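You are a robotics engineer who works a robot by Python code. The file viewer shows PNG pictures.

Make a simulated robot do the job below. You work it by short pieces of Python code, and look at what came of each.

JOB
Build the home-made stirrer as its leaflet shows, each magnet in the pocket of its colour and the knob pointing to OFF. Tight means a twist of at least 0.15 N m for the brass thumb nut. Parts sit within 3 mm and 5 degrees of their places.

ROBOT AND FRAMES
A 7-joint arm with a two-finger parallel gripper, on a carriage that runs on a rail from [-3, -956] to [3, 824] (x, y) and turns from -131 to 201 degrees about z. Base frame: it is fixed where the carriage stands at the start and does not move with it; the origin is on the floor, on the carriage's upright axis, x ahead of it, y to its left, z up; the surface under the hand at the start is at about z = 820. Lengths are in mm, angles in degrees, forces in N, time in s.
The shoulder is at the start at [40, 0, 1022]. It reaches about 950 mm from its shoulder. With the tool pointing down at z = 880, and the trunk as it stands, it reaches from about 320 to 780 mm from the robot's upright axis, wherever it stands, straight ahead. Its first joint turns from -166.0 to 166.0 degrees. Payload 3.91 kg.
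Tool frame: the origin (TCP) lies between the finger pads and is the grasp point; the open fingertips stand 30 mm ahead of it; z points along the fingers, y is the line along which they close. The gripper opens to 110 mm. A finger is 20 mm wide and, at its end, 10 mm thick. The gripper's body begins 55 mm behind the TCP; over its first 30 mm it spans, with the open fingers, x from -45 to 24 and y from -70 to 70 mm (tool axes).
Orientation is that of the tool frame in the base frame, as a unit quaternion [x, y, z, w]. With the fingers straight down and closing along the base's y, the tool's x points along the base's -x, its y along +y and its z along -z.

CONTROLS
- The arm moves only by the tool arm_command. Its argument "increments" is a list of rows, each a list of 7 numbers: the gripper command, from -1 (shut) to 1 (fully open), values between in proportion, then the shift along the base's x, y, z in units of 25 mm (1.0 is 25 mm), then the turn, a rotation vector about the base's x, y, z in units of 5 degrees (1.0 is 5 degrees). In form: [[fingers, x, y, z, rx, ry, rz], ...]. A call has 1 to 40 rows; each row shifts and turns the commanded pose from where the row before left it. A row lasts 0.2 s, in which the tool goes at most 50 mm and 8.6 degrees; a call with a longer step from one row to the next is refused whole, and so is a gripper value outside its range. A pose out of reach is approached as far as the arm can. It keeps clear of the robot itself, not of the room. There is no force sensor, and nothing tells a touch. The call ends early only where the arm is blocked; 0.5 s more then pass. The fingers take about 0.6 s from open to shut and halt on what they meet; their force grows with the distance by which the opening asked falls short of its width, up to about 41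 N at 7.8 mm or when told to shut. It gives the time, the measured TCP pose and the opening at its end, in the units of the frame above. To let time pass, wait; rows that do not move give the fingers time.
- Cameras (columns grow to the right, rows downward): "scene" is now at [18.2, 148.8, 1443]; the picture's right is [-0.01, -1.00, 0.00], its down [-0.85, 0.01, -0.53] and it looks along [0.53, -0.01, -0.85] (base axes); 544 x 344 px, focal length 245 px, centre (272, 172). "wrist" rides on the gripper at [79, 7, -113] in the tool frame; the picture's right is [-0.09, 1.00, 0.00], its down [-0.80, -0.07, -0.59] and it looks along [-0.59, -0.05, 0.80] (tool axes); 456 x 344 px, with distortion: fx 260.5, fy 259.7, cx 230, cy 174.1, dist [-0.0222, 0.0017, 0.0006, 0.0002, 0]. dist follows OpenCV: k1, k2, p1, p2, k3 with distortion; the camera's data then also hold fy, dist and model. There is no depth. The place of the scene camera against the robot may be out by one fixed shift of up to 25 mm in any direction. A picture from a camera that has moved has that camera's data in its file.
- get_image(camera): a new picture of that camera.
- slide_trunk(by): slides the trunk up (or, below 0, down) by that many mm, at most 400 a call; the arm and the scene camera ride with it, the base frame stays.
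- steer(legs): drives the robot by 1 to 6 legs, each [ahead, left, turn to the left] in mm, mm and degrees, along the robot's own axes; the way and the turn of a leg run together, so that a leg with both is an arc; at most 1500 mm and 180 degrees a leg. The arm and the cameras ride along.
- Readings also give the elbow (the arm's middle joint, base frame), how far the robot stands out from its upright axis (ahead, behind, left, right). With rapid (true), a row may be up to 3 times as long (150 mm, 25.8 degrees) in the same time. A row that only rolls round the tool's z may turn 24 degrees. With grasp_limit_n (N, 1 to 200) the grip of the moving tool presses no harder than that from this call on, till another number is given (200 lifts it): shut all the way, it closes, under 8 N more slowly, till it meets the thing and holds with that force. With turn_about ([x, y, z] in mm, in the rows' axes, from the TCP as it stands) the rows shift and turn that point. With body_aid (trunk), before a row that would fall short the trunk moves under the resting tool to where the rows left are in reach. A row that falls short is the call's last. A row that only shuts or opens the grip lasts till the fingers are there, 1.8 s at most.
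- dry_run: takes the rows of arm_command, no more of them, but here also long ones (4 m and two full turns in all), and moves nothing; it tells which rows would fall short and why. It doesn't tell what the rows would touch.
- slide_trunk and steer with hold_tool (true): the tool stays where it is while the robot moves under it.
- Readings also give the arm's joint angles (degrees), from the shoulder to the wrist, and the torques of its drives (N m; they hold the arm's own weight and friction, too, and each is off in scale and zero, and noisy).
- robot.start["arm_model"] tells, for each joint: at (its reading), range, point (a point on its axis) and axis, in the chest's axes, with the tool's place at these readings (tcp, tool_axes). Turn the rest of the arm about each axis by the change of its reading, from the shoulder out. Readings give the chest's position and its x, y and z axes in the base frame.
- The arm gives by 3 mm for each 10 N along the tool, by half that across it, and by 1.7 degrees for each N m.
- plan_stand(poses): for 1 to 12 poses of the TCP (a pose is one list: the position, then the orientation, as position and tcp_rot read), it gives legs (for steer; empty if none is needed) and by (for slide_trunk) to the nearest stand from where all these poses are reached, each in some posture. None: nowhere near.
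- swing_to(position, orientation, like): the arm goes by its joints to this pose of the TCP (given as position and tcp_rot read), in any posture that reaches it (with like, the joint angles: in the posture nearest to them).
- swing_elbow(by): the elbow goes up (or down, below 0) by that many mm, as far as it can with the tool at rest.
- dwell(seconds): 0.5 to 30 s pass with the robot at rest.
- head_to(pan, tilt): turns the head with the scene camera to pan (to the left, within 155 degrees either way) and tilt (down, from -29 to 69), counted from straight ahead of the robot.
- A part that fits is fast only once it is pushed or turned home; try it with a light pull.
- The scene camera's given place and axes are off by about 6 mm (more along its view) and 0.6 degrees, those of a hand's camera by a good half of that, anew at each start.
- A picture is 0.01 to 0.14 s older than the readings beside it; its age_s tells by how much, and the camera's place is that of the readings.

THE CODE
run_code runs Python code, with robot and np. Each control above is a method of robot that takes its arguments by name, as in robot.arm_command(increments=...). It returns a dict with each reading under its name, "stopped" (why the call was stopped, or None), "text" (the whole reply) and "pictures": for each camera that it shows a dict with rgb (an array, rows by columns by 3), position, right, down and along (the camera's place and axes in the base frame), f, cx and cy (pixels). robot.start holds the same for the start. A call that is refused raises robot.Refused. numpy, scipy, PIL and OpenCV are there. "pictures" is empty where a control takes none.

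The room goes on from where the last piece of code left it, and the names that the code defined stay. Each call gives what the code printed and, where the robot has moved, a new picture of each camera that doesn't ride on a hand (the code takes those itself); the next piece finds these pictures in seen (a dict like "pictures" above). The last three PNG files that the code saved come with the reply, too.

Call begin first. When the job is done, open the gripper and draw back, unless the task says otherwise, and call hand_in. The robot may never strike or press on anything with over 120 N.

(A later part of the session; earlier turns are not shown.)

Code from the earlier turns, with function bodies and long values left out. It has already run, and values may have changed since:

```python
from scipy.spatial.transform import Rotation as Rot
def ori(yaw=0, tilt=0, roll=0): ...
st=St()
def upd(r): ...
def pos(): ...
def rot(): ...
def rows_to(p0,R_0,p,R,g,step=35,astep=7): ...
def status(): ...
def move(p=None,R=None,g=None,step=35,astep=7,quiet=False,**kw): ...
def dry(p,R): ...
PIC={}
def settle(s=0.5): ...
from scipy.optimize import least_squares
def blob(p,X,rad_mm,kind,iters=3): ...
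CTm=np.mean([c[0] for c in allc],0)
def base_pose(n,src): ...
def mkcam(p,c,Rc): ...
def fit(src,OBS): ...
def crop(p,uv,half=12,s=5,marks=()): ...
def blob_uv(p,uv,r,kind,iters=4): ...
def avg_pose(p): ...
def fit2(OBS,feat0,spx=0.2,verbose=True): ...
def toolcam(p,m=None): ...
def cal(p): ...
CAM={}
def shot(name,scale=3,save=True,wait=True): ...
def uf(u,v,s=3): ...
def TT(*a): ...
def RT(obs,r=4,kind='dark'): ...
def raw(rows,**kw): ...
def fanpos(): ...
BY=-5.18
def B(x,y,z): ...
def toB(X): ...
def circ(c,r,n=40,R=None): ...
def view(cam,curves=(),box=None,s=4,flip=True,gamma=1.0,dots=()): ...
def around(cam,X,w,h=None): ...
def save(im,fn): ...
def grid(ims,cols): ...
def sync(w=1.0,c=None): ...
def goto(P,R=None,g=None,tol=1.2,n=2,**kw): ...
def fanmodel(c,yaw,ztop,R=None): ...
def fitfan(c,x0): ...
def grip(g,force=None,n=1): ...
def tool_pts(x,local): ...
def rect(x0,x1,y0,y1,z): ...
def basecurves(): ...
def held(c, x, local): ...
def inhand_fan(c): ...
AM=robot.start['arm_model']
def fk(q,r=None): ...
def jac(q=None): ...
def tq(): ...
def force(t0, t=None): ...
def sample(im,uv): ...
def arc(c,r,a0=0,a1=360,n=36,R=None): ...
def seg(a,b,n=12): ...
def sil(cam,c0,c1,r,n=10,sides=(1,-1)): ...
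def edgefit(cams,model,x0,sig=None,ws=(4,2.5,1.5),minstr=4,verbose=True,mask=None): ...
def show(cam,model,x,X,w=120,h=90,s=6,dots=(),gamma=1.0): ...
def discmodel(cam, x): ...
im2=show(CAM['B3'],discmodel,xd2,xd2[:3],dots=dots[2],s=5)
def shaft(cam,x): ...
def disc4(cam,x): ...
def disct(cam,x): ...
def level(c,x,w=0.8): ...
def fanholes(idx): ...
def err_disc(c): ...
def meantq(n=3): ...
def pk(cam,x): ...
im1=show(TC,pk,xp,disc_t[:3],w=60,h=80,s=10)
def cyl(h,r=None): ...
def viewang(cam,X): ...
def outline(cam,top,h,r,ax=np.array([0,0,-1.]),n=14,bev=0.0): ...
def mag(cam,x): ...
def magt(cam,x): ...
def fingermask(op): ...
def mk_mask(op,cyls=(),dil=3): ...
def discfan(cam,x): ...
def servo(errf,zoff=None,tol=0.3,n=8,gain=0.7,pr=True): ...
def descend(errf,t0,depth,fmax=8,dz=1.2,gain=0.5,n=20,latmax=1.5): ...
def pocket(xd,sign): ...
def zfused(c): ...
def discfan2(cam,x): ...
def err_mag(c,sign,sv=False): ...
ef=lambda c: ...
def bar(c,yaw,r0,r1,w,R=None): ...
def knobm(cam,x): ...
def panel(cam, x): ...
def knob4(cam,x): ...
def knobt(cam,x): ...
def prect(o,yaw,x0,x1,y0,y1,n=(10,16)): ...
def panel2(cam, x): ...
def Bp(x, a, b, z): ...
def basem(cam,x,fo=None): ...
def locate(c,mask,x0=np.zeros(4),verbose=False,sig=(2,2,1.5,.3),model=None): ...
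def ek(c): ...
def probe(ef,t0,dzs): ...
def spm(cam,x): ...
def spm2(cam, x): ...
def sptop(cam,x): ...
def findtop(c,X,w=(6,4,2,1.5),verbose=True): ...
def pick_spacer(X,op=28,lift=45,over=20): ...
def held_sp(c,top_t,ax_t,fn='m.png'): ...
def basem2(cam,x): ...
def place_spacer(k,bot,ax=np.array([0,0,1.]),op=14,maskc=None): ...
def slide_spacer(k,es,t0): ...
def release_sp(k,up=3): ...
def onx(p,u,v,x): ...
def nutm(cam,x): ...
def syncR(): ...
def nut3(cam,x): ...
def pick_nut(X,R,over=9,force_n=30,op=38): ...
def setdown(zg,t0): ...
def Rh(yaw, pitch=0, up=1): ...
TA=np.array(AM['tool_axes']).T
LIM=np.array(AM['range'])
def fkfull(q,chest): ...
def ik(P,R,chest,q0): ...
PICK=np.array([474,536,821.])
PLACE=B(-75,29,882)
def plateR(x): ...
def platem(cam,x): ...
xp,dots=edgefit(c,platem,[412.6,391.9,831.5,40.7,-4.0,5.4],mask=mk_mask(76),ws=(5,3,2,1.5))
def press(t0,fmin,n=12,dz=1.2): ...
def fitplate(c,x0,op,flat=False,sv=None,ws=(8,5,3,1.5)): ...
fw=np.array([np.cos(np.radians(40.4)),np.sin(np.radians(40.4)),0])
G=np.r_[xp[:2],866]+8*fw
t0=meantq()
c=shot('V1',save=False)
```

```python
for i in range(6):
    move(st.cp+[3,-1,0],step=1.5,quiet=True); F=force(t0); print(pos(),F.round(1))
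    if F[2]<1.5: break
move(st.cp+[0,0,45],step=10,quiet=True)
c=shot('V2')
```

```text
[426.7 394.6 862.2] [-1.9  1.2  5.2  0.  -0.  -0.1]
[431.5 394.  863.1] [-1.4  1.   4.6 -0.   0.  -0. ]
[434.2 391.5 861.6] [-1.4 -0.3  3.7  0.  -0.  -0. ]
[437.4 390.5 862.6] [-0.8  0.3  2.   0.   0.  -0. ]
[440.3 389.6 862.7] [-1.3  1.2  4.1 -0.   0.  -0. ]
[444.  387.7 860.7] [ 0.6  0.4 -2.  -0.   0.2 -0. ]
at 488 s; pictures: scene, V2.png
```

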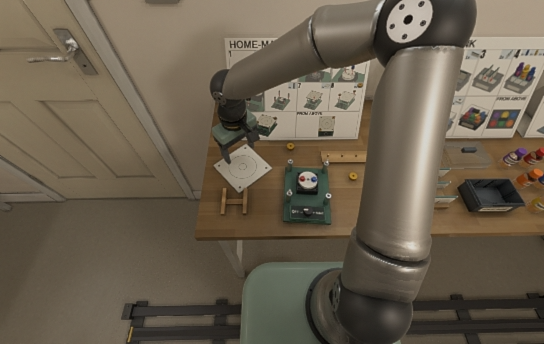

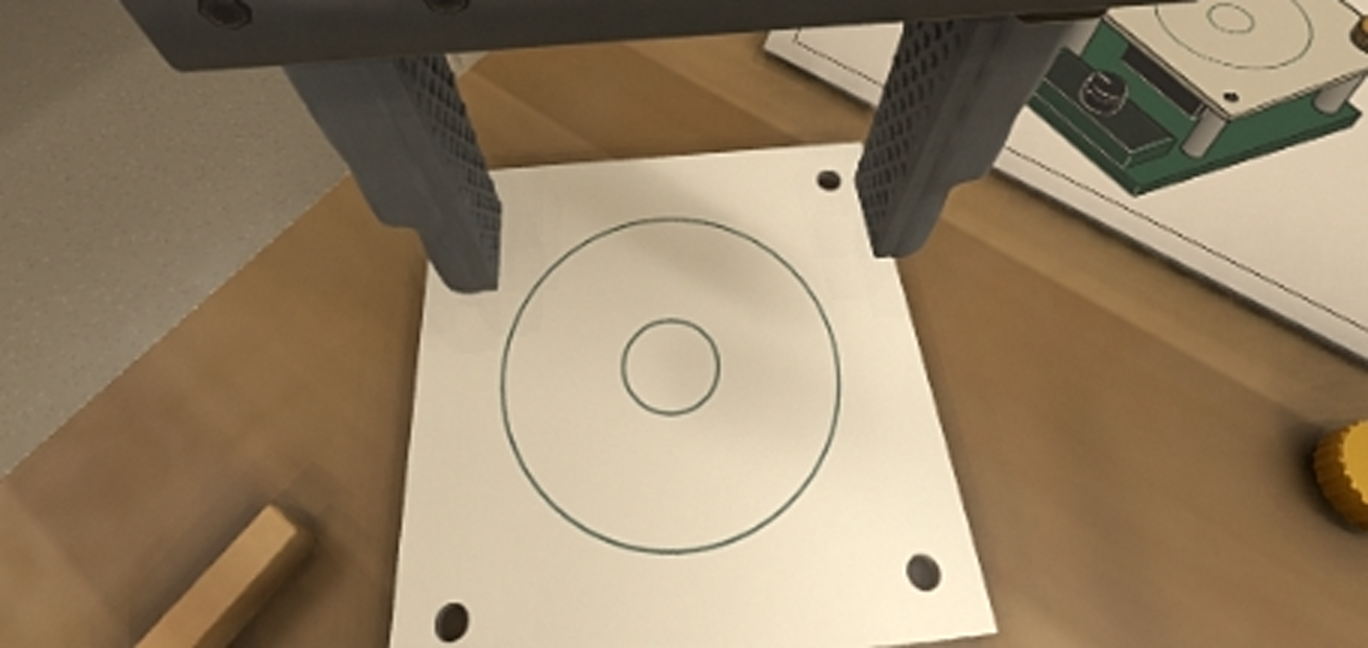

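```python
xp=fitplate(c,[436,386,823.5,40.4,0,0],76,flat=True)
def clear(x,y,th):
    R=Rot.from_euler('z',th,degrees=True); C=np.array([x,y,0])
    obs=np.array([[354,429,0],[354,437.5,0],[354,377,0],[354,369,0],[538,422,0]])
    L=np.abs(R.inv().apply(obs-C))[:,:2]-65
    d1=np.where((L>0).all(1),np.linalg.norm(L,axis=1),L.max(1)).min()
    cs=C+R.apply([[65,65,0],[65,-65,0],[-65,65,0],[-65,-65,0]])
    d2=min([537-p[0] for p in cs if p[1]<425]+[99]); return round(float(min(d1,d2)),1)
for th in (40,35,30,25,20,15,10,5,0):
    f=(xp[3]-th)/xp[3]; x=xp[0]+(446-xp[0])*min(1,2*f); y=xp[1]+(376-xp[1])*min(1,2*f)
    print(th,round(x,1),round(y,1),clear(x,y,th))
```

```text
fit [ 4.3427e+02  3.8445e+02  8.2371e+02  4.0530e+01  3.0000e-01 -1.3000e-01] n 56 of 104 med 0.12
40 434.6 384.2 1.4
35 437.5 382.1 6.3
30 440.4 380.1 7.8
25 443.3 378.0 7.4
20 446.0 376.0 7.7
15 446.0 376.0 11.4
10 446.0 376.0 15.7
5 446.0 376.0 20.6
0 446.0 376.0 26.0
at 488 s; pictures: none, as the robot has not moved
```

```python
goto([xp[0],xp[1],858],ori(xp[3],0),step=12); t0=meantq()
press(t0,7)
p0=st.cp.copy(); th0=xp[3]
for th in (37,33,28,20,10,0):
    f=(th0-th)/th0; d=np.array([446-xp[0],376-xp[1],0])*min(1,2.2*f)
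    move(p0+d,ori(th,0),step=2.5,astep=2,quiet=True); F=force(t0); print(th,pos(),F.round(1))
    if np.linalg.norm(F[:2])>9: break
move(st.cp+[0,0,70],step=10,quiet=True)
c=shot('V3',save=False); xp=fitplate(c,[446,376,823.5,0,0,0],76,flat=True,sv='V3.png',ws=(12,8,5,3,1.5))
```

```text
at [435.  384.3 857.1] err [ 0.7 -0.2 -0.9] rerr [-0.3  -0.13  0.04] open 76.0 q [7.7, 40.7, 50.3, 115.1, -44.8, 46.0, 28.1]
press [435.6 384.8 855.3] [434.3 384.5 852. ] [-0.3 -2.6  8.1  0.  -0.1 -0. ]
37 [436.9 384.2 855.4] [-1.   0.6  8.7  0.1 -0.   0.1]
33 [438.1 382.6 854.6] [-1.5  0.7  7.7 -0.   0.   0. ]
28 [441.2 379.6 854.3] [-0.8  0.8 11.1 -0.   0.   0.1]
20 [444.7 377.4 853.8] [-2.   0.6  8.1  0.1  0.   0.1]
10 [444.6 377.8 853.8] [ 0.4  0.1  7.5 -0.1  0.   0.2]
0 [445.1 377.7 853.8] [-2.   0.3  8.   0.  -0.1  0.2]
fit [ 4.4514e+02  3.7883e+02  8.2315e+02  1.0730e+01 -0.0000e+00  6.0000e-02] n 76 of 104 med 0.18
at 502 s; pictures: scene, V3.png
```

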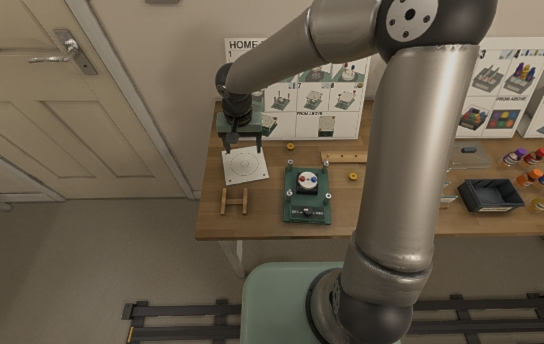

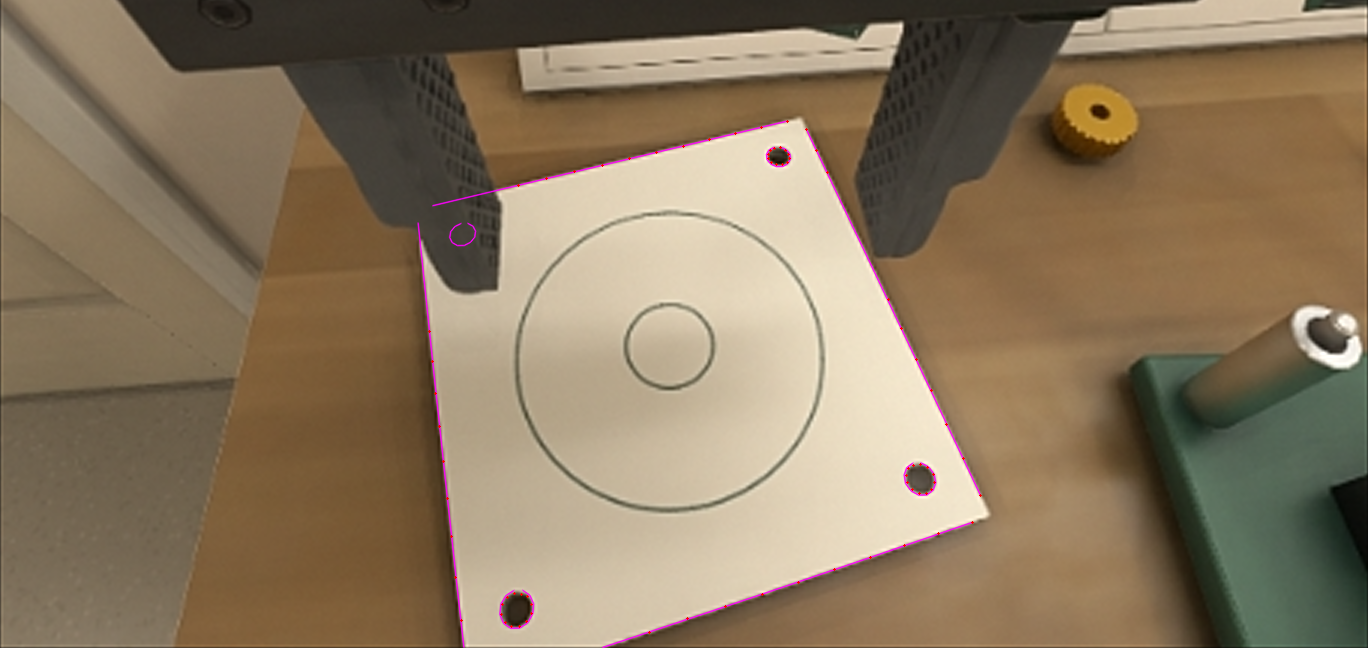

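```python
def drag(xp,target,off=(0,-8),op=56):
    goto([xp[0]+off[0],xp[1]+off[1],858],ori(0,0),g=op,step=12); t0=meantq()
    press(t0,7)
    d=np.r_[np.array(target)-xp[:2],0]; n=int(np.ceil(np.linalg.norm(d)/15))
    for i in range(n):
        move(st.cp+d/n,step=3,quiet=True); F=force(t0); print(pos(),F.round(1))
        if np.linalg.norm(F[:2])>9: break
    move(st.cp+[0,0,85],step=12,quiet=True)
    c=shot('V4',save=False)
    return fitplate(c,np.r_[target,823.3,xp[3],0,0],op,flat=True,sv='V4.png',ws=(12,8,5,3,1.5))
xp=drag(xp,[445,430])
xp=drag(xp,[445,460]); print(clear(xp[0],xp[1],xp[3]))
```

```text
at [444.3 370.9 857.2] err [-0.9  0.1 -0.8] rerr [-0.06  0.09  0.03] open 55.6 q [3.6, 37.0, 41.6, 114.6, -36.5, 42.2, 59.8]
press [445.7 371.4 855.2] [445.1 370.8 853.2] [-1.  -2.2  7.8  0.  -0.  -0. ]
[446.5 384.6 855.4] [-1.1 -3.4  8.6  0.1 -0.   0. ]
[446.3 397.8 854.3] [-0.8 -1.5  5.1  0.   0.   0.1]
[445.1 408.8 854.9] [ 0.6 -0.8  4.  -0.2  0.  -0. ]
[446.  423.4 855.9] [ 0.4 -0.5  2.9 -0.2  0.1 -0. ]
fit [4.4567e+02 4.3088e+02 8.2370e+02 1.0900e+01 9.0000e-02 0.0000e+00] n 74 of 104 med 0.26
at [445.4 421.2 859. ] err [-0.3 -1.7  1. ] rerr [-0.02 -0.    0.08] open 55.7 q [-3.4, 39.5, 40.6, 109.1, -35.9, 44.9, 63.4]
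press [446.1 421.7 855.2] [445.7 422.9 850.8] [-1.3 -3.3  9.7  0.2 -0.   0. ]
[446.1 436.5 854.9] [-0.1 -1.7  7.3 -0.   0.   0. ]
[444.8 451.3 855. ] [-0.7 -2.7  6.   0.1 -0.1  0. ]
fit [4.4502e+02 4.6110e+02 8.2345e+02 1.0870e+01 3.0000e-02 8.0000e-02] n 76 of 104 med 0.17
15.9
at 525 s; pictures: scene, V4.png
```

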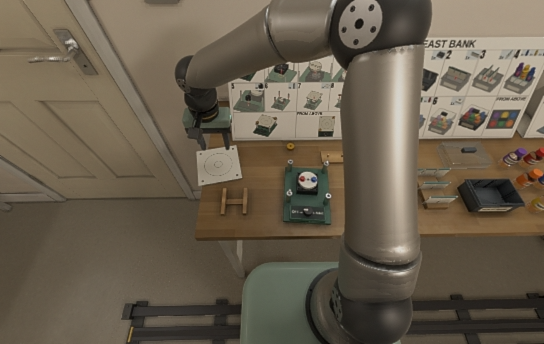

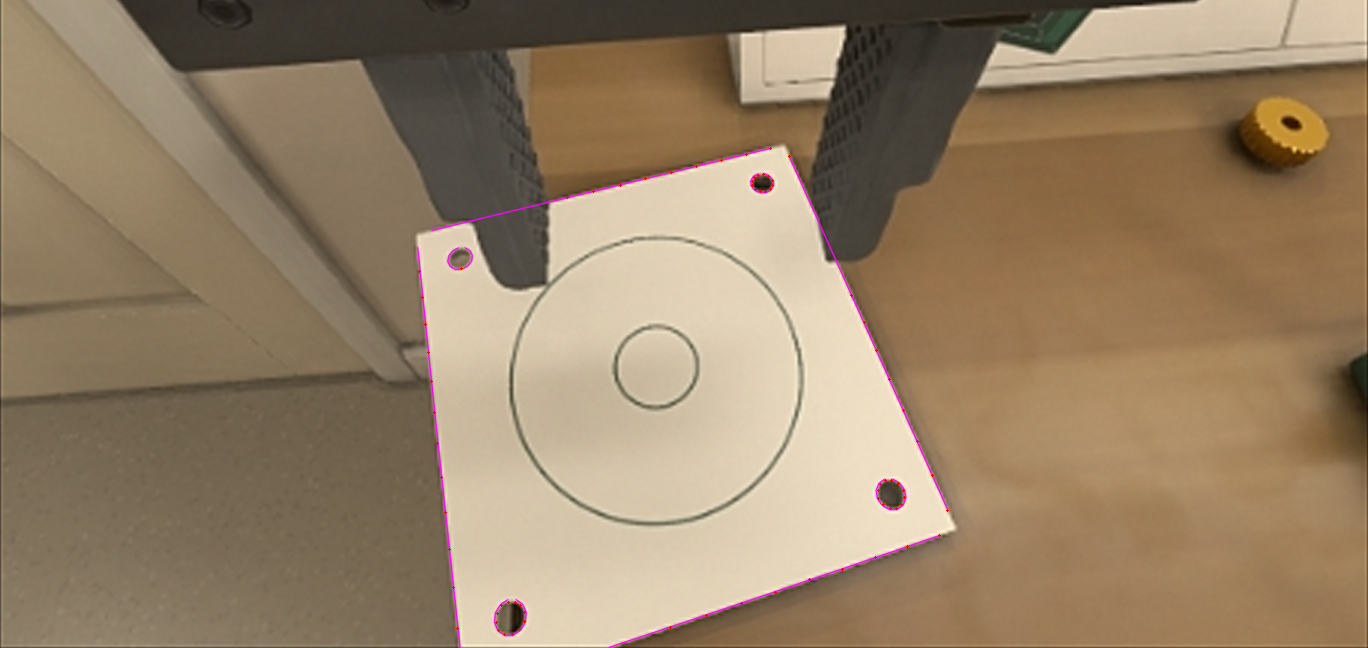

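```python
from scipy.spatial.transform import Slerp
PYAW=xp[3]-90; PC=xp[:3].copy()
def grasp_pose(C,yaw,depth=20,lat=29):
    R=Rh(yaw); return np.array(C)+R.apply([lat,0,-65+depth-30]),R
PICK,RP=grasp_pose([PC[0],PC[1],821.2],PYAW); PLACE,RL=grasp_pose(B(0,0,881),BY); print(PICK,PLACE)
def simpath(wps,q0,ch,n=8,pr=2):
    q=np.array(q0,float); worst=0
    for (P0,Ra),(P1,Rb) in zip(wps[:-1],wps[1:]):
        sl=Slerp([0,1],Rot.concatenate([Ra,Rb]))
        for i,t in enumerate(np.linspace(0,1,n+1)[1:]):
            q,e,pts=ik(P0+(P1-P0)*t,sl(t),ch,q); worst=max(worst,e)
            if (i+1)%(n//pr)==0: print('   ',q.round(0),'elbow',pts[3].round(0),'err',round(e,1))
    return worst
up=np.array([0,0,50.])
for cy in (700,800):
    ch=np.array([0,cy,1021.])
    for q0 in ([-16,66,-27,111,-83,66,-98],[-16,66,-27,111,97,-66,82]):
        print(cy,q0)
        simpath([(PICK,RP),(PICK+up,RP),(PLACE+up,RL),(PLACE,RL)],q0,ch,n=8,pr=2)
```

```text
[459.35866813 540.22370238 821.2       ] [285.12456532 228.65293417 881.        ]
700 [-16, 66, -27, 111, -83, 66, -98]
    [-28.  59. -23. 123. -85.  70. -92.] elbow [ 351.  849. 1185.] err 0.0
    [-29.  55. -24. 125. -85.  70. -94.] elbow [ 339.  846. 1208.] err 0.0
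    [  -3.   63.  -45.  147. -164.   98.  -47.] elbow [ 391.  689. 1170.] err 1.5
    [  19.  118.  -90.  121. -143.  115.   19.] elbow [345. 555. 843.] err 42.0
    [  18.  118.  -87.  120. -144.  115.   15.] elbow [346. 561. 841.] err 43.4
    [  17.  118.  -83.  119. -145.  115.   11.] elbow [347. 565. 839.] err 44.5
700 [-16, 66, -27, 111, 97, -66, 82]
    [-28.  59. -23. 123.  95. -70.  88.] elbow [ 351.  849. 1185.] err 0.0
    [-29.  55. -24. 125.  95. -70.  86.] elbow [ 339.  846. 1208.] err 0.0
    [ -2.  62. -44. 147.  16. -98. 132.] elbow [ 389.  684. 1175.] err 1.5
    [  50.   57.  -43.  115.  -60. -115.  119.] elbow [ 233.  427. 1206.] err 0.0
    [  52.   59.  -40.  114.  -60. -115.  117.] elbow [ 231.  415. 1189.] err 0.0
    [  54.   62.  -38.  112.  -59. -115.  115.] elbow [ 230.  404. 1171.] err 0.0
800 [-16, 66, -27, 111, -83, 66, -98]
    [-19.  62. -30. 122. -98.  64. -86.] elbow [ 378.  896. 1171.] err 0.0
    [-20.  58. -31. 124. -99.  64. -88.] elbow [ 367.  897. 1194.] err 0.0
    [  -6.   89.  -67.  135. -164.   90.  -16.] elbow [ 422.  802. 1011.] err 0.0
    [  39.  118. -104.   96. -143.  115.   17.] elbow [282. 559. 850.] err 17.8
    [  38.  118. -100.   95. -145.  115.   13.] elbow [286. 564. 848.] err 19.6
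    [  37.  118.  -96.   94. -147.  115.    9.] elbow [288. 568. 846.] err 20.9
800 [-16, 66, -27, 111, 97, -66, 82]
    [-19.  62. -30. 122.  82. -64.  94.] elbow [ 378.  896. 1171.] err 0.0
    [-20.  58. -31. 124.  81. -64.  92.] elbow [ 367.  897. 1194.] err 0.0
    [ 10.  65. -50. 135.   4. -95. 134.] elbow [ 384.  713. 1162.] err 0.0
    [  53.   67.  -49.   94.  -49. -115.  136.] elbow [ 234.  495. 1146.] err 0.0
    [  54.   69.  -47.   93.  -49. -115.  134.] elbow [ 232.  488. 1130.] err 0.0
    [  55.   72.  -45.   91.  -49. -115.  132.] elbow [ 229.  482. 1114.] err 0.0
at 525 s; pictures: none, as the robot has not moved
```

```python
goto([400,520,1030],ori(0,0),g=40)
r=upd(robot.steer(legs=[[0,630,0]],hold_tool=True)); print(r['text'])
st.cp=pos(); syncR()
goto([400,660,1030],ori(0,0))
ch=np.array(st.r['chest position']); q1=np.array(st.r['joint angles'])
PRE=PICK+RP.apply([0,0,-60])+[0,0,150]
q2,e,pts=ik(PRE,RP,ch,[-19,45,-30,122,85,-64,92]); print(PRE,q2.round(0),e)
for t in np.linspace(0,1,9):
    p,R,pts=fkfull(q1+(q2-q1)*t,ch); print(round(t,2),'tcp',p.round(0),'wrist',pts[5].round(0),'cam',(p+R.apply(CTm)).round(0),'elbow',pts[3].round(0))
dry(PRE,RP)
```

```text
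at [ 400.7  520.2 1029. ] err [ 0.7  0.2 -1. ] rerr [-0.11 -0.13  0.03] open 39.9 q [-10.6, 29.7, 49.8, 94.2, -24.4, 67.5, 65.5]
time: 540.2
position: [405.4, 525.4, 1028.6]
tcp_rot: [-0.009, 1.0, -0.001, 0.001]
opening: 39.9
joint angles: [61.4, 12.9, 30.0, 109.6, -7.4, 59.3, -29.0]
joint torques: [0.94, -12.64, 2.01, -7.48, -0.06, -0.07, 0.09]
elbow: [115.3, 685.9, 1386.4]
trunk travel left (down, up): [-467.0, 123.0]
robot x, y, heading: [2.3, 777.1, 0.3]
stands out: [456.0, 209.0, 258.0, 1944.0]
chest position: [2.6, 777.8, 1022.0]
chest axes: [[1.0, 0.0068, 0.0], [-0.0068, 1.0, 0.0002], [0.0, -0.0002, 1.0]]
head pan, tilt: [-0.8, 57.8]
at [ 399.2  659.4 1030.1] err [-0.8 -0.6  0.1] rerr [-0.15 -0.22 -0.01] open 39.9 q [52.4, 2.6, 34.6, 121.0, -1.9, 56.7, -16.4]
[448.04431815 599.14725865 971.2       ] [-29.  39. -28. 132.  89. -72.  78.] 0.0005030362183307607
0.0 tcp [ 398.  657. 1030.] wrist [ 397.  658. 1235.] cam [ 319.  665. 1143.] elbow [  89.  753. 1400.]
0.12 tcp [ 457.  686. 1001.] wrist [ 410.  664. 1200.] cam [ 360.  705. 1098.] elbow [ 114.  736. 1395.]
0.25 tcp [506. 700. 976.] wrist [ 421.  677. 1161.] cam [ 406.  742. 1061.] elbow [ 143.  729. 1387.]
0.38 tcp [541. 698. 950.] wrist [ 430.  695. 1122.] cam [ 453.  768. 1029.] elbow [ 176.  732. 1377.]
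0.5 tcp [558. 680. 924.] wrist [ 434.  716. 1083.] cam [494. 777. 998.] elbow [ 208.  745. 1365.]
0.62 tcp [554. 652. 905.] wrist [ 434.  738. 1048.] cam [521. 769. 971.] elbow [ 238.  769. 1350.]
0.75 tcp [530. 623. 904.] wrist [ 428.  761. 1016.] cam [532. 751. 954.] elbow [ 261.  802. 1334.]
0.88 tcp [493. 601. 926.] wrist [420. 781. 990.] cam [524. 732. 956.] elbow [ 276.  842. 1317.]
1.0 tcp [448. 599. 971.] wrist [409. 800. 971.] cam [503. 725. 978.] elbow [ 282.  888. 1298.]
would fall short: row 4, 5, 6, 7, 8, 9 (row 4: joint 4 at its end (1 is at the shoulder); short by 5.0 mm and 9.0 degrees; another posture of the arm reaches the last pose; with body_aid the robot looks for a place from which the rows are in reach)
at 541 s; pictures: scene
```

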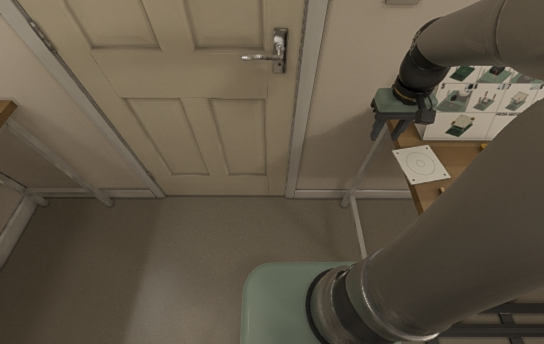

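```python
def path_rows(wps,step=35,astep=7):
    rows=[]; P,R=st.cp,st.cR
    for P1,R1 in wps:
        rows+=rows_to(P,R,np.array(P1,float),R1,st.g,step,astep); P,R=np.array(P1,float),R1
    return [[float(x) for x in a] for a in rows]
def drypath(wps):
    rows=path_rows(wps,step=90,astep=14); print(len(rows),robot.dry_run(increments=rows)['text'])
def follow(wps,step=30,astep=6):
    rows=path_rows(wps,step,astep)
    for i in range(0,len(rows),40):
        r=raw(rows[i:i+40])
        if r['stopped']: print('STOPPED',r['text']); st.cp=pos(); st.cR=rot(); return False
    st.cp=np.array(wps[-1][0],float); st.cR=wps[-1][1]; status(); return True
wps=[]
for t in np.linspace(0,1,9)[1:-1]:
    p,R,pts=fkfull(q1+(q2-q1)*t,ch); wps.append((p+[0,0,25*np.sin(np.pi*t)],R))
wps.append((PRE,RP))
drypath(wps)
follow(wps)
upd(robot.head_to(pan=-50,tilt=50))
print(st.r['text'])
drypath([(PICK+RP.apply([0,0,-40]),RP),(PICK,RP),(PICK+[0,0,110],RP),(PLACE+[0,0,50],RL),(PLACE,RL)])
```

```text
16 every row is in reach
t 548.4 pos [446.2, 599.7, 973.3] rpy [ 9.0160e+01 -2.0000e-02 -1.6913e+02] open 39.9 stop None q [-60.1, 67.0, -68.1, 132.4, 109.8, -33.5, 69.9]
time: 550.0
position: [446.4, 599.5, 973.2]
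tcp_rot: [0.703, 0.067, 0.067, 0.705]
opening: 39.9
joint angles: [-60.1, 67.0, -68.0, 132.3, 109.9, -33.6, 69.8]
joint torques: [1.04, -14.76, -7.72, -1.01, -0.27, -1.21, 0.11]
elbow: [249.7, 1065.9, 1158.2]
trunk travel left (down, up): [-467.0, 123.0]
robot x, y, heading: [2.3, 777.0, 0.3]
stands out: [521.0, 209.0, 372.0, 1944.0]
chest position: [2.5, 777.9, 1021.8]
chest axes: [[1.0, 0.0068, 0.0], [-0.0068, 1.0, 0.0], [0.0, 0.0, 1.0]]
head pan, tilt: [-50.1, 50.0]
12 every row is in reach
at 550 s; pictures: scene
```

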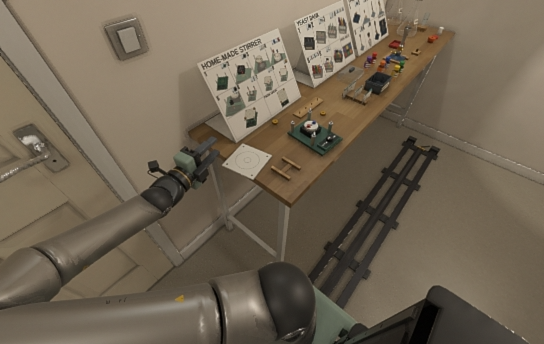

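```python
def elbow(): return np.array(st.r['elbow'])
r=upd(robot.swing_elbow(by=80)); print(r['elbow'],r['joint angles'],r['position'])
st.cp=pos()
goto(PICK+RP.apply([0,0,-40])+[0,0,70],RP,g=36,step=15); print(elbow())
def vside(cam,curves=(),s=3,dots=(),box=None,gamma=1.0):
    # level hand: turn the picture upright
    return np.ascontiguousarray(np.rot90(view(cam,curves,box=box or (60,0,400,216),s=s,flip=False,dots=dots,gamma=gamma),1))
c=shot('W0',save=False)
xw,dots=edgefit(c,platem,np.r_[PC,PYAW+90,0,0],mask=mk_mask(36),sig=[3,3,1,2,.1,.1],ws=(4,2.5,1.5))
save(vside(c,[a for a,b in platem(c,xw)],dots=dots[0]),'W0.png')
```

```text
[264.0, 1003.9, 1235.6] [-50.8, 52.3, -55.0, 132.2, 98.3, -50.5, 76.1] [447.3, 599.3, 973.6]
at [451.3 579.1 891.4] err [-0.5 -0.4  0.2] rerr [-0.09 -0.08  0.02] open 35.8 q [-43.8, 65.1, -47.8, 128.1, 98.2, -47.8, 87.1]
[ 319.7 1005.7 1157. ]
fit [ 4.4541e+02  4.5883e+02  8.2543e+02  1.1050e+01 -2.0000e-02 -1.0000e-01] n 52 of 104 med 0.08
at 553 s; pictures: scene, W0.png
```

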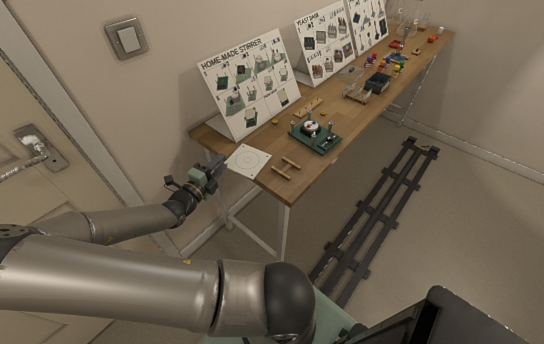

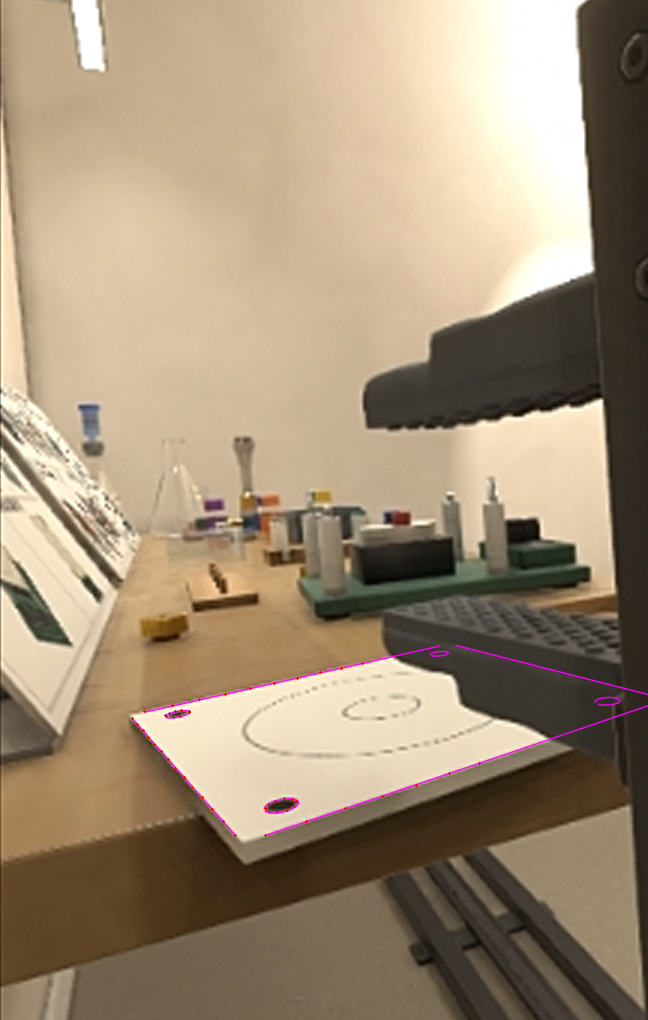

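```python
def platem2(cam,x,th=None):
    # top face, holes, and the lower edges / corner lines of the faces turned to the camera
    th=x[6] if th is None else th
    R=plateR(x); f=lambda a,b,z=0:x[:3]+R.apply([a,b,z]); m=[]; cl=R.inv().apply(np.array(cam['position'])-x[:3])
    for k in range(4):
        Rk=Rot.from_euler('z',90*k,degrees=True); a=Rk.apply([65,-60,0]); b=Rk.apply([65,60,0])
        m.append(seg(f(*a),f(*b),14)); m.append(arc(f(*Rk.apply([52,52,0])),4,n=12,R=R))
        m.append(seg(f(*a[:2],-th),f(*b[:2],-th),14) if Rk.inv().apply(cl)[0]>65 else seg(f(*a),f(*b),2))
    return m
xw,dots=edgefit(c,platem2,np.r_[xw,5],mask=mk_mask(36),sig=[3,3,2,2,.1,.1,2],ws=(3,2,1.5))
G,RP=grasp_pose(xw[:3]-[0,0,xw[6]/2],xw[3]-90)
move(st.cp+(G+RP.apply([0,0,-40])+[0,0,28]-c['tcpf']),RP,step=10,quiet=True)
c=shot('W1',save=False)
xw1,dots=edgefit(c,platem2,xw,mask=mk_mask(36),sig=[3,3,2,2,.1,.1,.3],ws=(3,2,1.5)); print(c['tcpf'],fk(st.r['joint angles'])[2])
im1=vside(c,[a for a,b in platem2(c,xw1)]+[np.array([[520,501.5,819],[380,501.5,819]])],dots=dots[0])
G,RP=grasp_pose(xw1[:3]-[0,0,xw1[6]/2],xw1[3]-90)
move(st.cp+(G+RP.apply([0,0,-40])-c['tcpf']),RP,step=8,quiet=True)
c=shot('W2',save=False); print(c['tcpf'],G)
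im2=vside(c,[a for a,b in platem2(c,xw1)])
save(np.hstack([im1,im2]),'W1.png')
```

```text
fit [ 4.4541e+02  4.5872e+02  8.2534e+02  1.1050e+01 -3.0000e-02 -1.7000e-01
  4.7600e+00] n 68 of 136 med 0.06
Traceback (most recent call last):
  File "code76", line 15, in <module>
    xw1,dots=edgefit(c,platem2,xw,mask=mk_mask(36),sig=[3,3,2,2,.1,.1,.3],ws=(3,2,1.5)); print(c['tcpf'],fk(st.r['joint angles'])[2])
             ~~~~~~~^^^^^^^^^^^^^^^^^^^^^^^^^^^^^^^^^^^^^^^^^^^^^^^^^^^^^^^^^^^^^^^^^^^
  File "code31", line 38, in edgefit
    s=least_squares(res,x,loss='cauchy',f_scale=1.5,x_scale=1.0); x=s.x
  File "code31", line 37, in res
    return np.concatenate([(((proj(c,geo(c,x)[0])-tg)*nr).sum(1))[ok]/0.3 for c,tg,nr,ok in data]+[(x-x0)/sig])
                              ~~~~~~~~~~~~~~~~~~~^~~
ValueError: operands could not be broadcast together with shapes (124,2) (136,2)
at 555 s; pictures: scene
```

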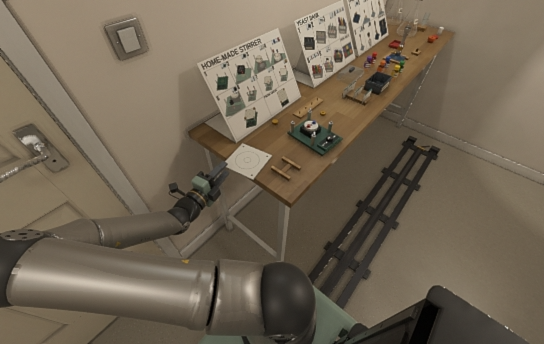

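```python
def platem2(cam,x,th=None):
    th=x[6] if th is None else th
    R=plateR(x); f=lambda a,b,z=0:x[:3]+R.apply([a,b,z]); m=[]
    for k in range(4):
        Rk=Rot.from_euler('z',90*k,degrees=True); a=Rk.apply([65,-60,0]); b=Rk.apply([65,60,0])
        m.append(seg(f(*a),f(*b),14)); m.append(arc(f(*Rk.apply([52,52,0])),4,n=12,R=R))
        if k in (0,1): m.append(seg(f(*a[:2],-th),f(*b[:2],-th),14))
    return m
c=CAM['W1']; print(c['tcpf'],st.cp,c['position'])
save(vside(c,[a for a,b in platem2(c,xw)]),'W1.png')
```

```text
[451.70829284 576.30123391 850.29395737] [452.29823294 577.40259092 850.74507444] [507.14125453 705.01397125 857.927062  ]
at 555 s; pictures: W1.png
```

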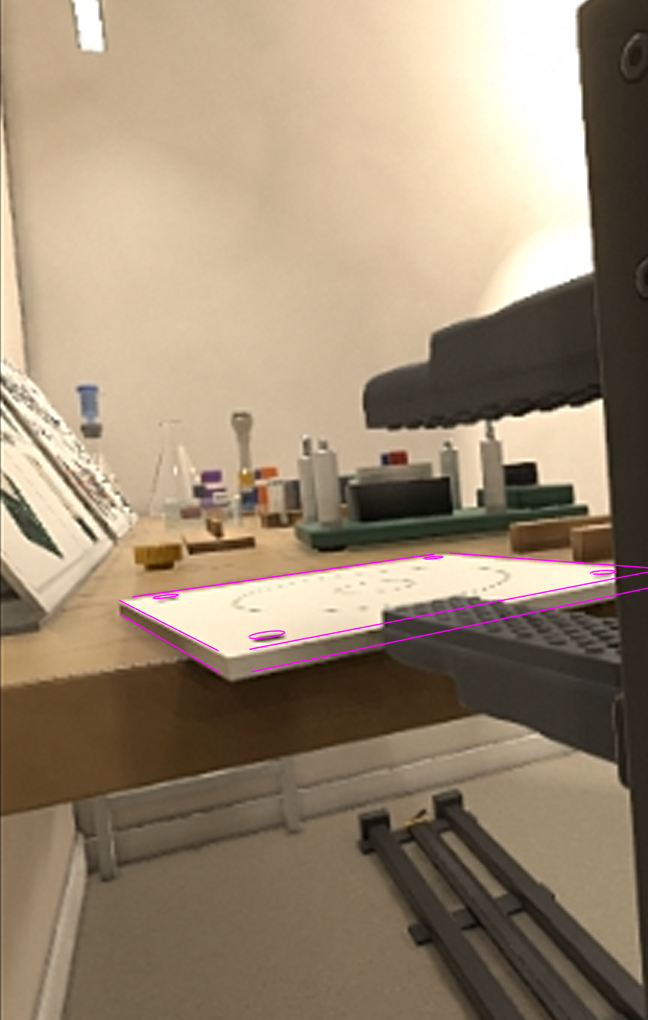

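```python
xw1,dots=edgefit(c,platem2,xw-[0,0,1,0,0,0,0],mask=mk_mask(36),sig=[3,3,2,2,.1,.1,.3],ws=(3,2,1.5)); print(c['tcpf'],fk(st.r['joint angles'])[2])
im1=vside(c,[a for a,b in platem2(c,xw1)]+[np.array([[520,501.5,819],[380,501.5,819]])],dots=dots[0])
G,RP=grasp_pose(xw1[:3]-[0,0,xw1[6]/2],xw1[3]-90)
move(st.cp+(G+RP.apply([0,0,-30])+[0,0,8]-c['tcpf']),RP,step=8,quiet=True)
c=shot('W2',save=False); print(c['tcpf'],G)
xw2,dots=edgefit(c,platem2,xw1,mask=mk_mask(36),sig=[1,1,2,.3,.1,.1,.1],ws=(3,2,1.5))
im2=vside(c,[a for a,b in platem2(c,xw2)],dots=dots[0])
save(np.hstack([im1,im2]),'W1.png')
```

```text
fit [ 4.4502e+02  4.5877e+02  8.2449e+02  1.1060e+01 -7.0000e-02 -1.1000e-01
  4.6900e+00] n 79 of 132 med 0.1
[451.70829284 576.30123391 850.29395737] [450.66187228 577.0979894  851.59003999]
[452.55314742 568.96171331 829.97761198] [459.08776823 537.94590987 822.14347787]
fit [ 4.4542e+02  4.6084e+02  8.2470e+02  1.1140e+01 -1.6000e-01 -1.4000e-01
  4.7300e+00] n 86 of 132 med 0.13
at 557 s; pictures: scene, W1.png
```

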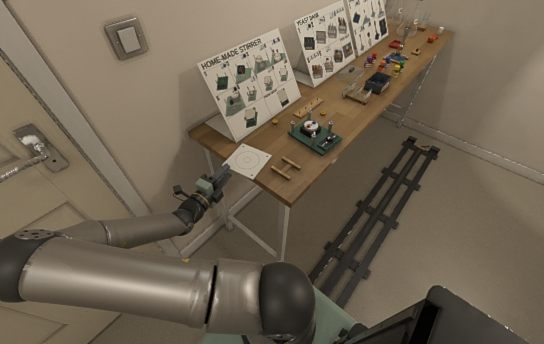

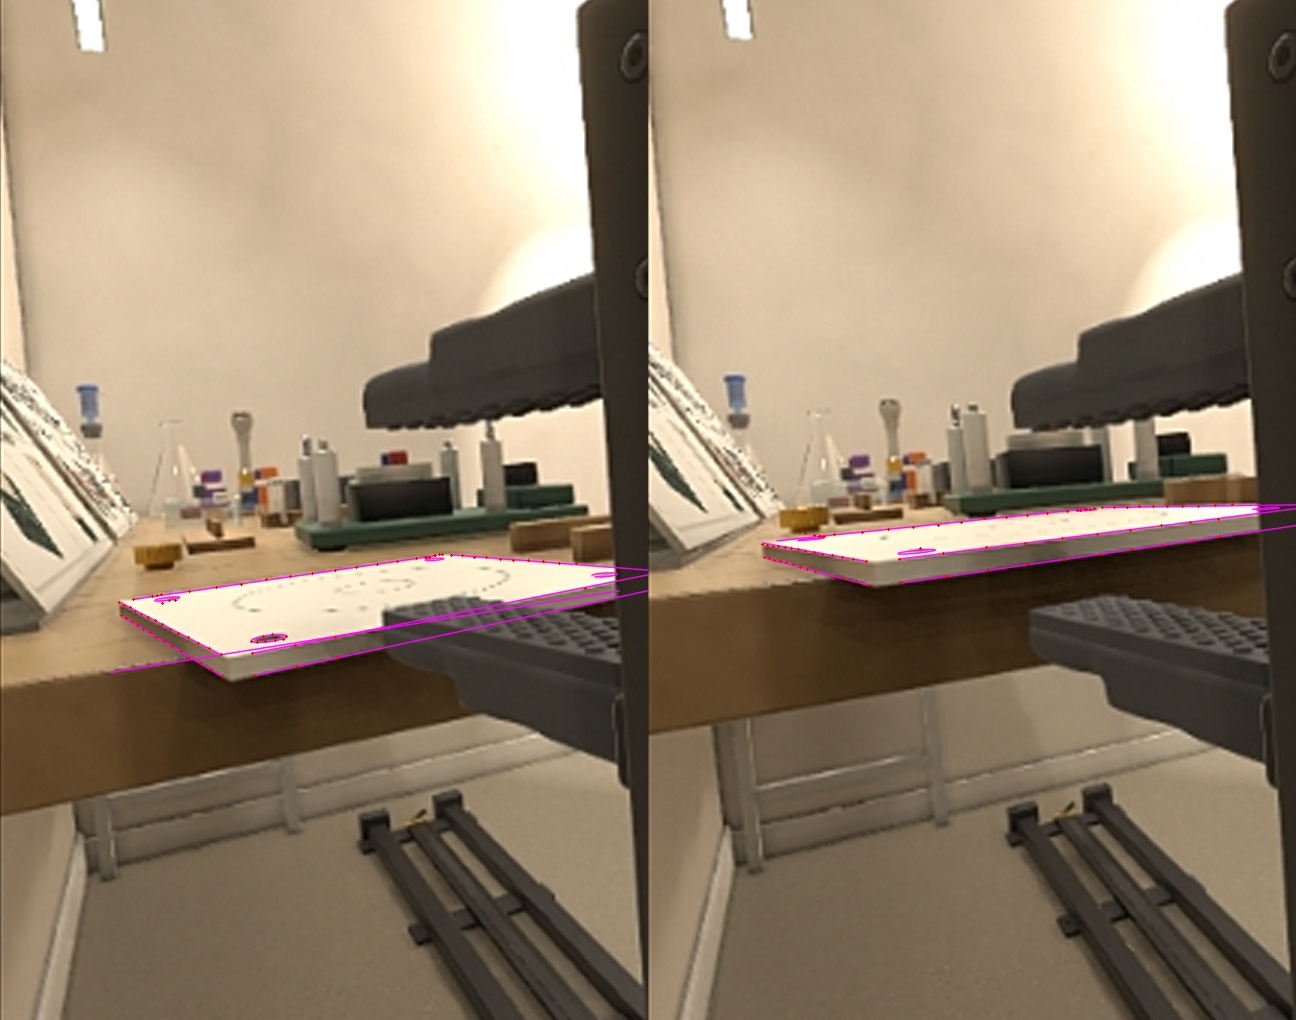

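```python
G,RP=grasp_pose(np.r_[xw2[:2]-[0,0.5],822.2],xw2[3]-90)
t0=meantq()
move(st.cp+(G+[0,0,8]-c['tcpf']),RP,step=5,quiet=True); print(force(t0).round(1))
c=shot('W3',save=False); print(c['tcpf'],G)
xw3,dots=edgefit(c,platem2,xw2,mask=mk_mask(36),sig=[1,1,2,.3,.1,.1,.1],ws=(3,2,1.5))
im1=vside(c,[a for a,b in platem2(c,xw3)],dots=dots[0])
G2,_=grasp_pose(xw3[:3]-[0,0,2.4],xw3[3]-90); d=G2-c['tcpf']; print('d',d,RP.inv().apply(d))
move(st.cp+d*[.7,.7,1]+[0,0,.7],step=3,quiet=True)
c=shot('W4',save=False); print(c['tcpf'],force(t0).round(1))
xw4,dots=edgefit(c,platem2,xw3,mask=mk_mask(36),sig=[1,1,2,.2,.1,.1,.1],ws=(2,1.5))
G2,_=grasp_pose(xw4[:3]-[0,0,2.4],xw4[3]-90); d=G2-c['tcpf']; print('d',d,RP.inv().apply(d))
im2=vside(c,[a for a,b in platem2(c,xw4)],dots=dots[0])
save(np.hstack([im1,im2]),'W1.png')
```

```text
[ 0.3 -0.9 -1.8 -0.2 -0.1  0. ]
[461.11097613 539.5012955  830.30519839] [459.38374889 539.53013926 822.2       ]
fit [ 4.4683e+02  4.6455e+02  8.2581e+02  1.0940e+01 -1.2000e-01 -2.1000e-01
  4.6400e+00] n 88 of 132 med 0.21
d [-0.041342    4.18543558 -6.89705193] [ 0.76800642 -6.89705193 -4.11457729]
[460.0570176  541.62050816 824.04160652] [ 0.  -0.  -0.9 -0.1 -0.   0. ]
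fit [ 4.4602e+02  4.6535e+02  8.2540e+02  1.1200e+01 -1.9000e-01 -1.0000e-02
  4.5300e+00] n 82 of 132 med 0.18
d [-0.1614919   2.93443659 -1.03893699] [ 0.40844379 -1.03893699 -2.91035589]
at 562 s; pictures: scene, W1.png
```

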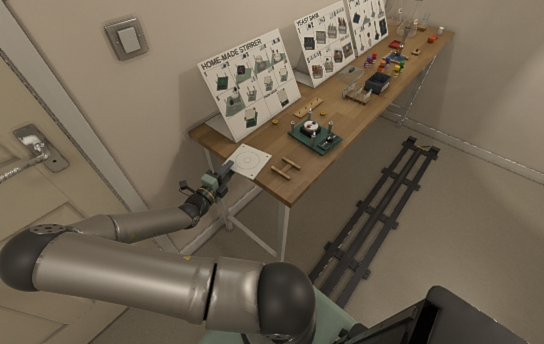

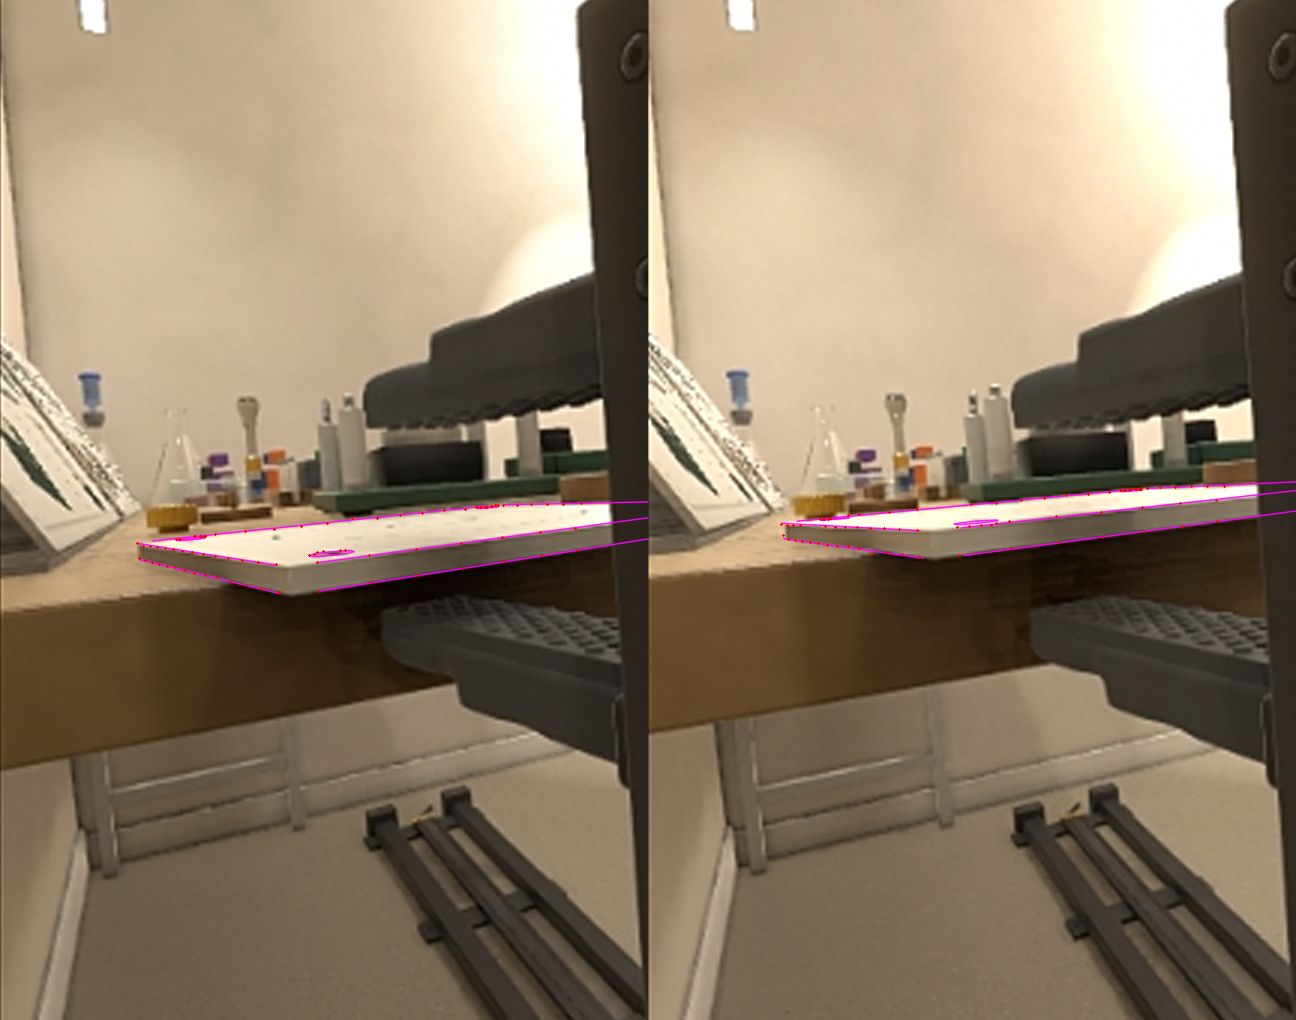

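```python
def pcorners(x,th=4.8):
    R=plateR(x); f=lambda a,b,z=0:np.array(x[:3])+R.apply([a,b,z])
    return [np.array([f(a,b,1.5),f(a,b,-th-1.5)]) for a,b in [(65,65),(65,-65),(-65,-65)]]+[circ(f(52,52),4)]
def hs(cam,curves,X,w=40,h=30,s=10): # upright crop for the level hand
    return np.ascontiguousarray(np.rot90(view(cam,curves,around(cam,X,h,w),s=s,flip=False),1))
xs=np.array([445.2,458.8,824.8,11.05,0,0]); ims=[]
for n in ['W1','W2','W3','W4']:
    cc=CAM[n]; pc=pcorners(xs)
    ims+=[hs(cc,pc,pc[1].mean(0),30,24),hs(cc,pc,(pc[0].mean(0)+pc[3].mean(0))/2,60,24),hs(cc,pc,pc[2].mean(0),40,24)]
    print(n,cc['tcpf'].round(1),PIC[n]['tcp'])
save(np.vstack([np.hstack(ims[i:i+3]) for i in range(0,12,3)]),'m.png')
print(fk(st.r['joint angles'])[2],st.cp)
```

```text
W1 [451.7 576.3 850.3] [450.9 576.1 849.9]
W2 [452.6 569.  830. ] [452.7 568.8 828.7]
W3 [461.1 539.5 830.3] [460.5 539.5 829.4]
W4 [460.1 541.6 824. ] [459.7 542.  823.9]
[459.96777724 542.13884718 822.67744989] [460.72171352 541.9878038  824.61993103]
at 562 s; pictures: m.png
```

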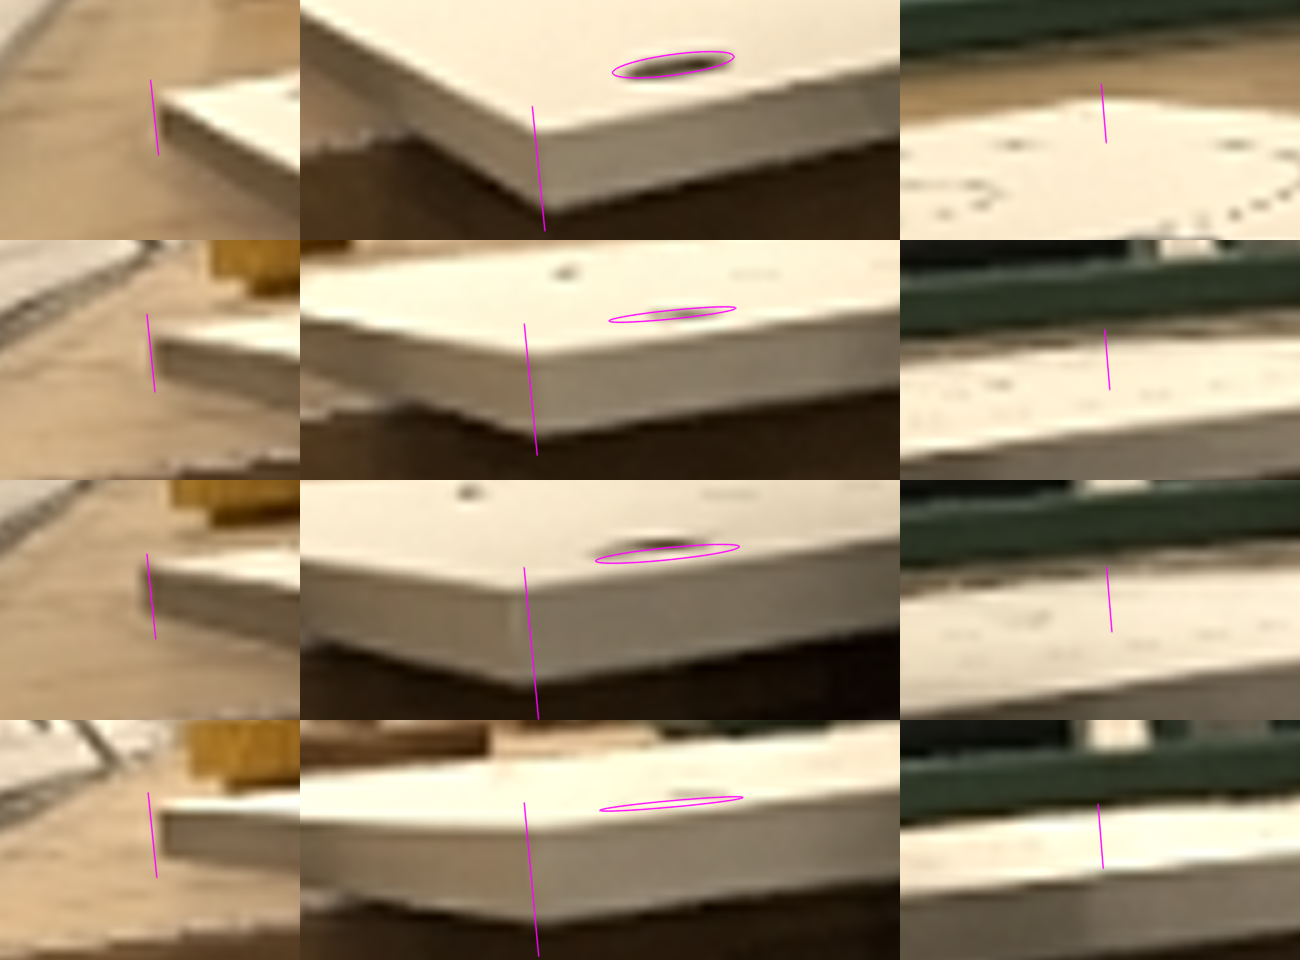

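```python
move(st.cp+RP.apply([0,0,3])+[0,0,-0.5],step=2,quiet=True)
c=shot('W5',save=False); print(c['tcpf'],pos(),fk(st.r['joint angles'])[2],force(t0).round(1))
Pg=(2*c['tcpf']+fk(st.r['joint angles'])[2])/3; Rg=c['Rf']
grip(8); grip(0,200)
c=shot('W6',save=False); print(c['tcpf'],pos(),fk(st.r['joint angles'])[2],force(t0).round(1))
move(st.cp+[0,0,12],step=3,quiet=True)
c=shot('W7',save=False); print(c['tcpf'],force(t0).round(2))
# plate in the tool frame: centre of its top face, and its axes
pl_c=Rg.inv().apply(xs[:3]-Pg); pl_R=Rg.inv()*plateR(xs); print(pl_c,pl_R.as_matrix().round(4))
def tplate(c,R,th=4.8):
    f=lambda a,b,z=0:c+R.apply([a,b,z])
    return [np.array([f(a,b,1.5),f(a,b,-th-1.5)]) for a,b in [(65,65),(65,-65),(-65,-65)]]+[circ(f(52,52),4,R=R)]+[np.array([f(-65,65,z),f(65,65,z),f(65,-65,z)]) for z in (0,-th)]
ims=[]
for n in ['W5','W6','W7']:
    tc=toolcam(CAM[n]); pc=tplate(pl_c,pl_R)
    ims.append(hs(tc,pc,pl_c+pl_R.apply([65,65,-2]),140,30,9))
save(np.vstack(ims),'m.png')
```

```text
[460.85082076 539.65729552 824.72288516] [460.6 539.8 824.4] [460.17457827 539.09705577 822.61582223] [ 0.1  0.2 -1.  -0.1 -0.   0. ]
opening 7.4 None
opening 4.0 None
[461.34372639 539.0272616  823.1329293 ] [461.2 539.6 822.3] [460.28333456 538.94128658 822.32171049] [ 0.2  0.1 -2.3 -0.1 -0.   0. ]
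[461.18940918 539.59664449 835.8261479 ] [-0.5   0.8  -1.24  0.04 -0.02  0.03]
[-30.26562923   0.59221185  76.35397291] [[ 1.0e+00 -4.4e-03 -4.0e-04]
 [ 4.0e-04  2.3e-03  1.0e+00]
 [-4.4e-03 -1.0e+00  2.3e-03]]
at 566 s; pictures: scene, m.png
```

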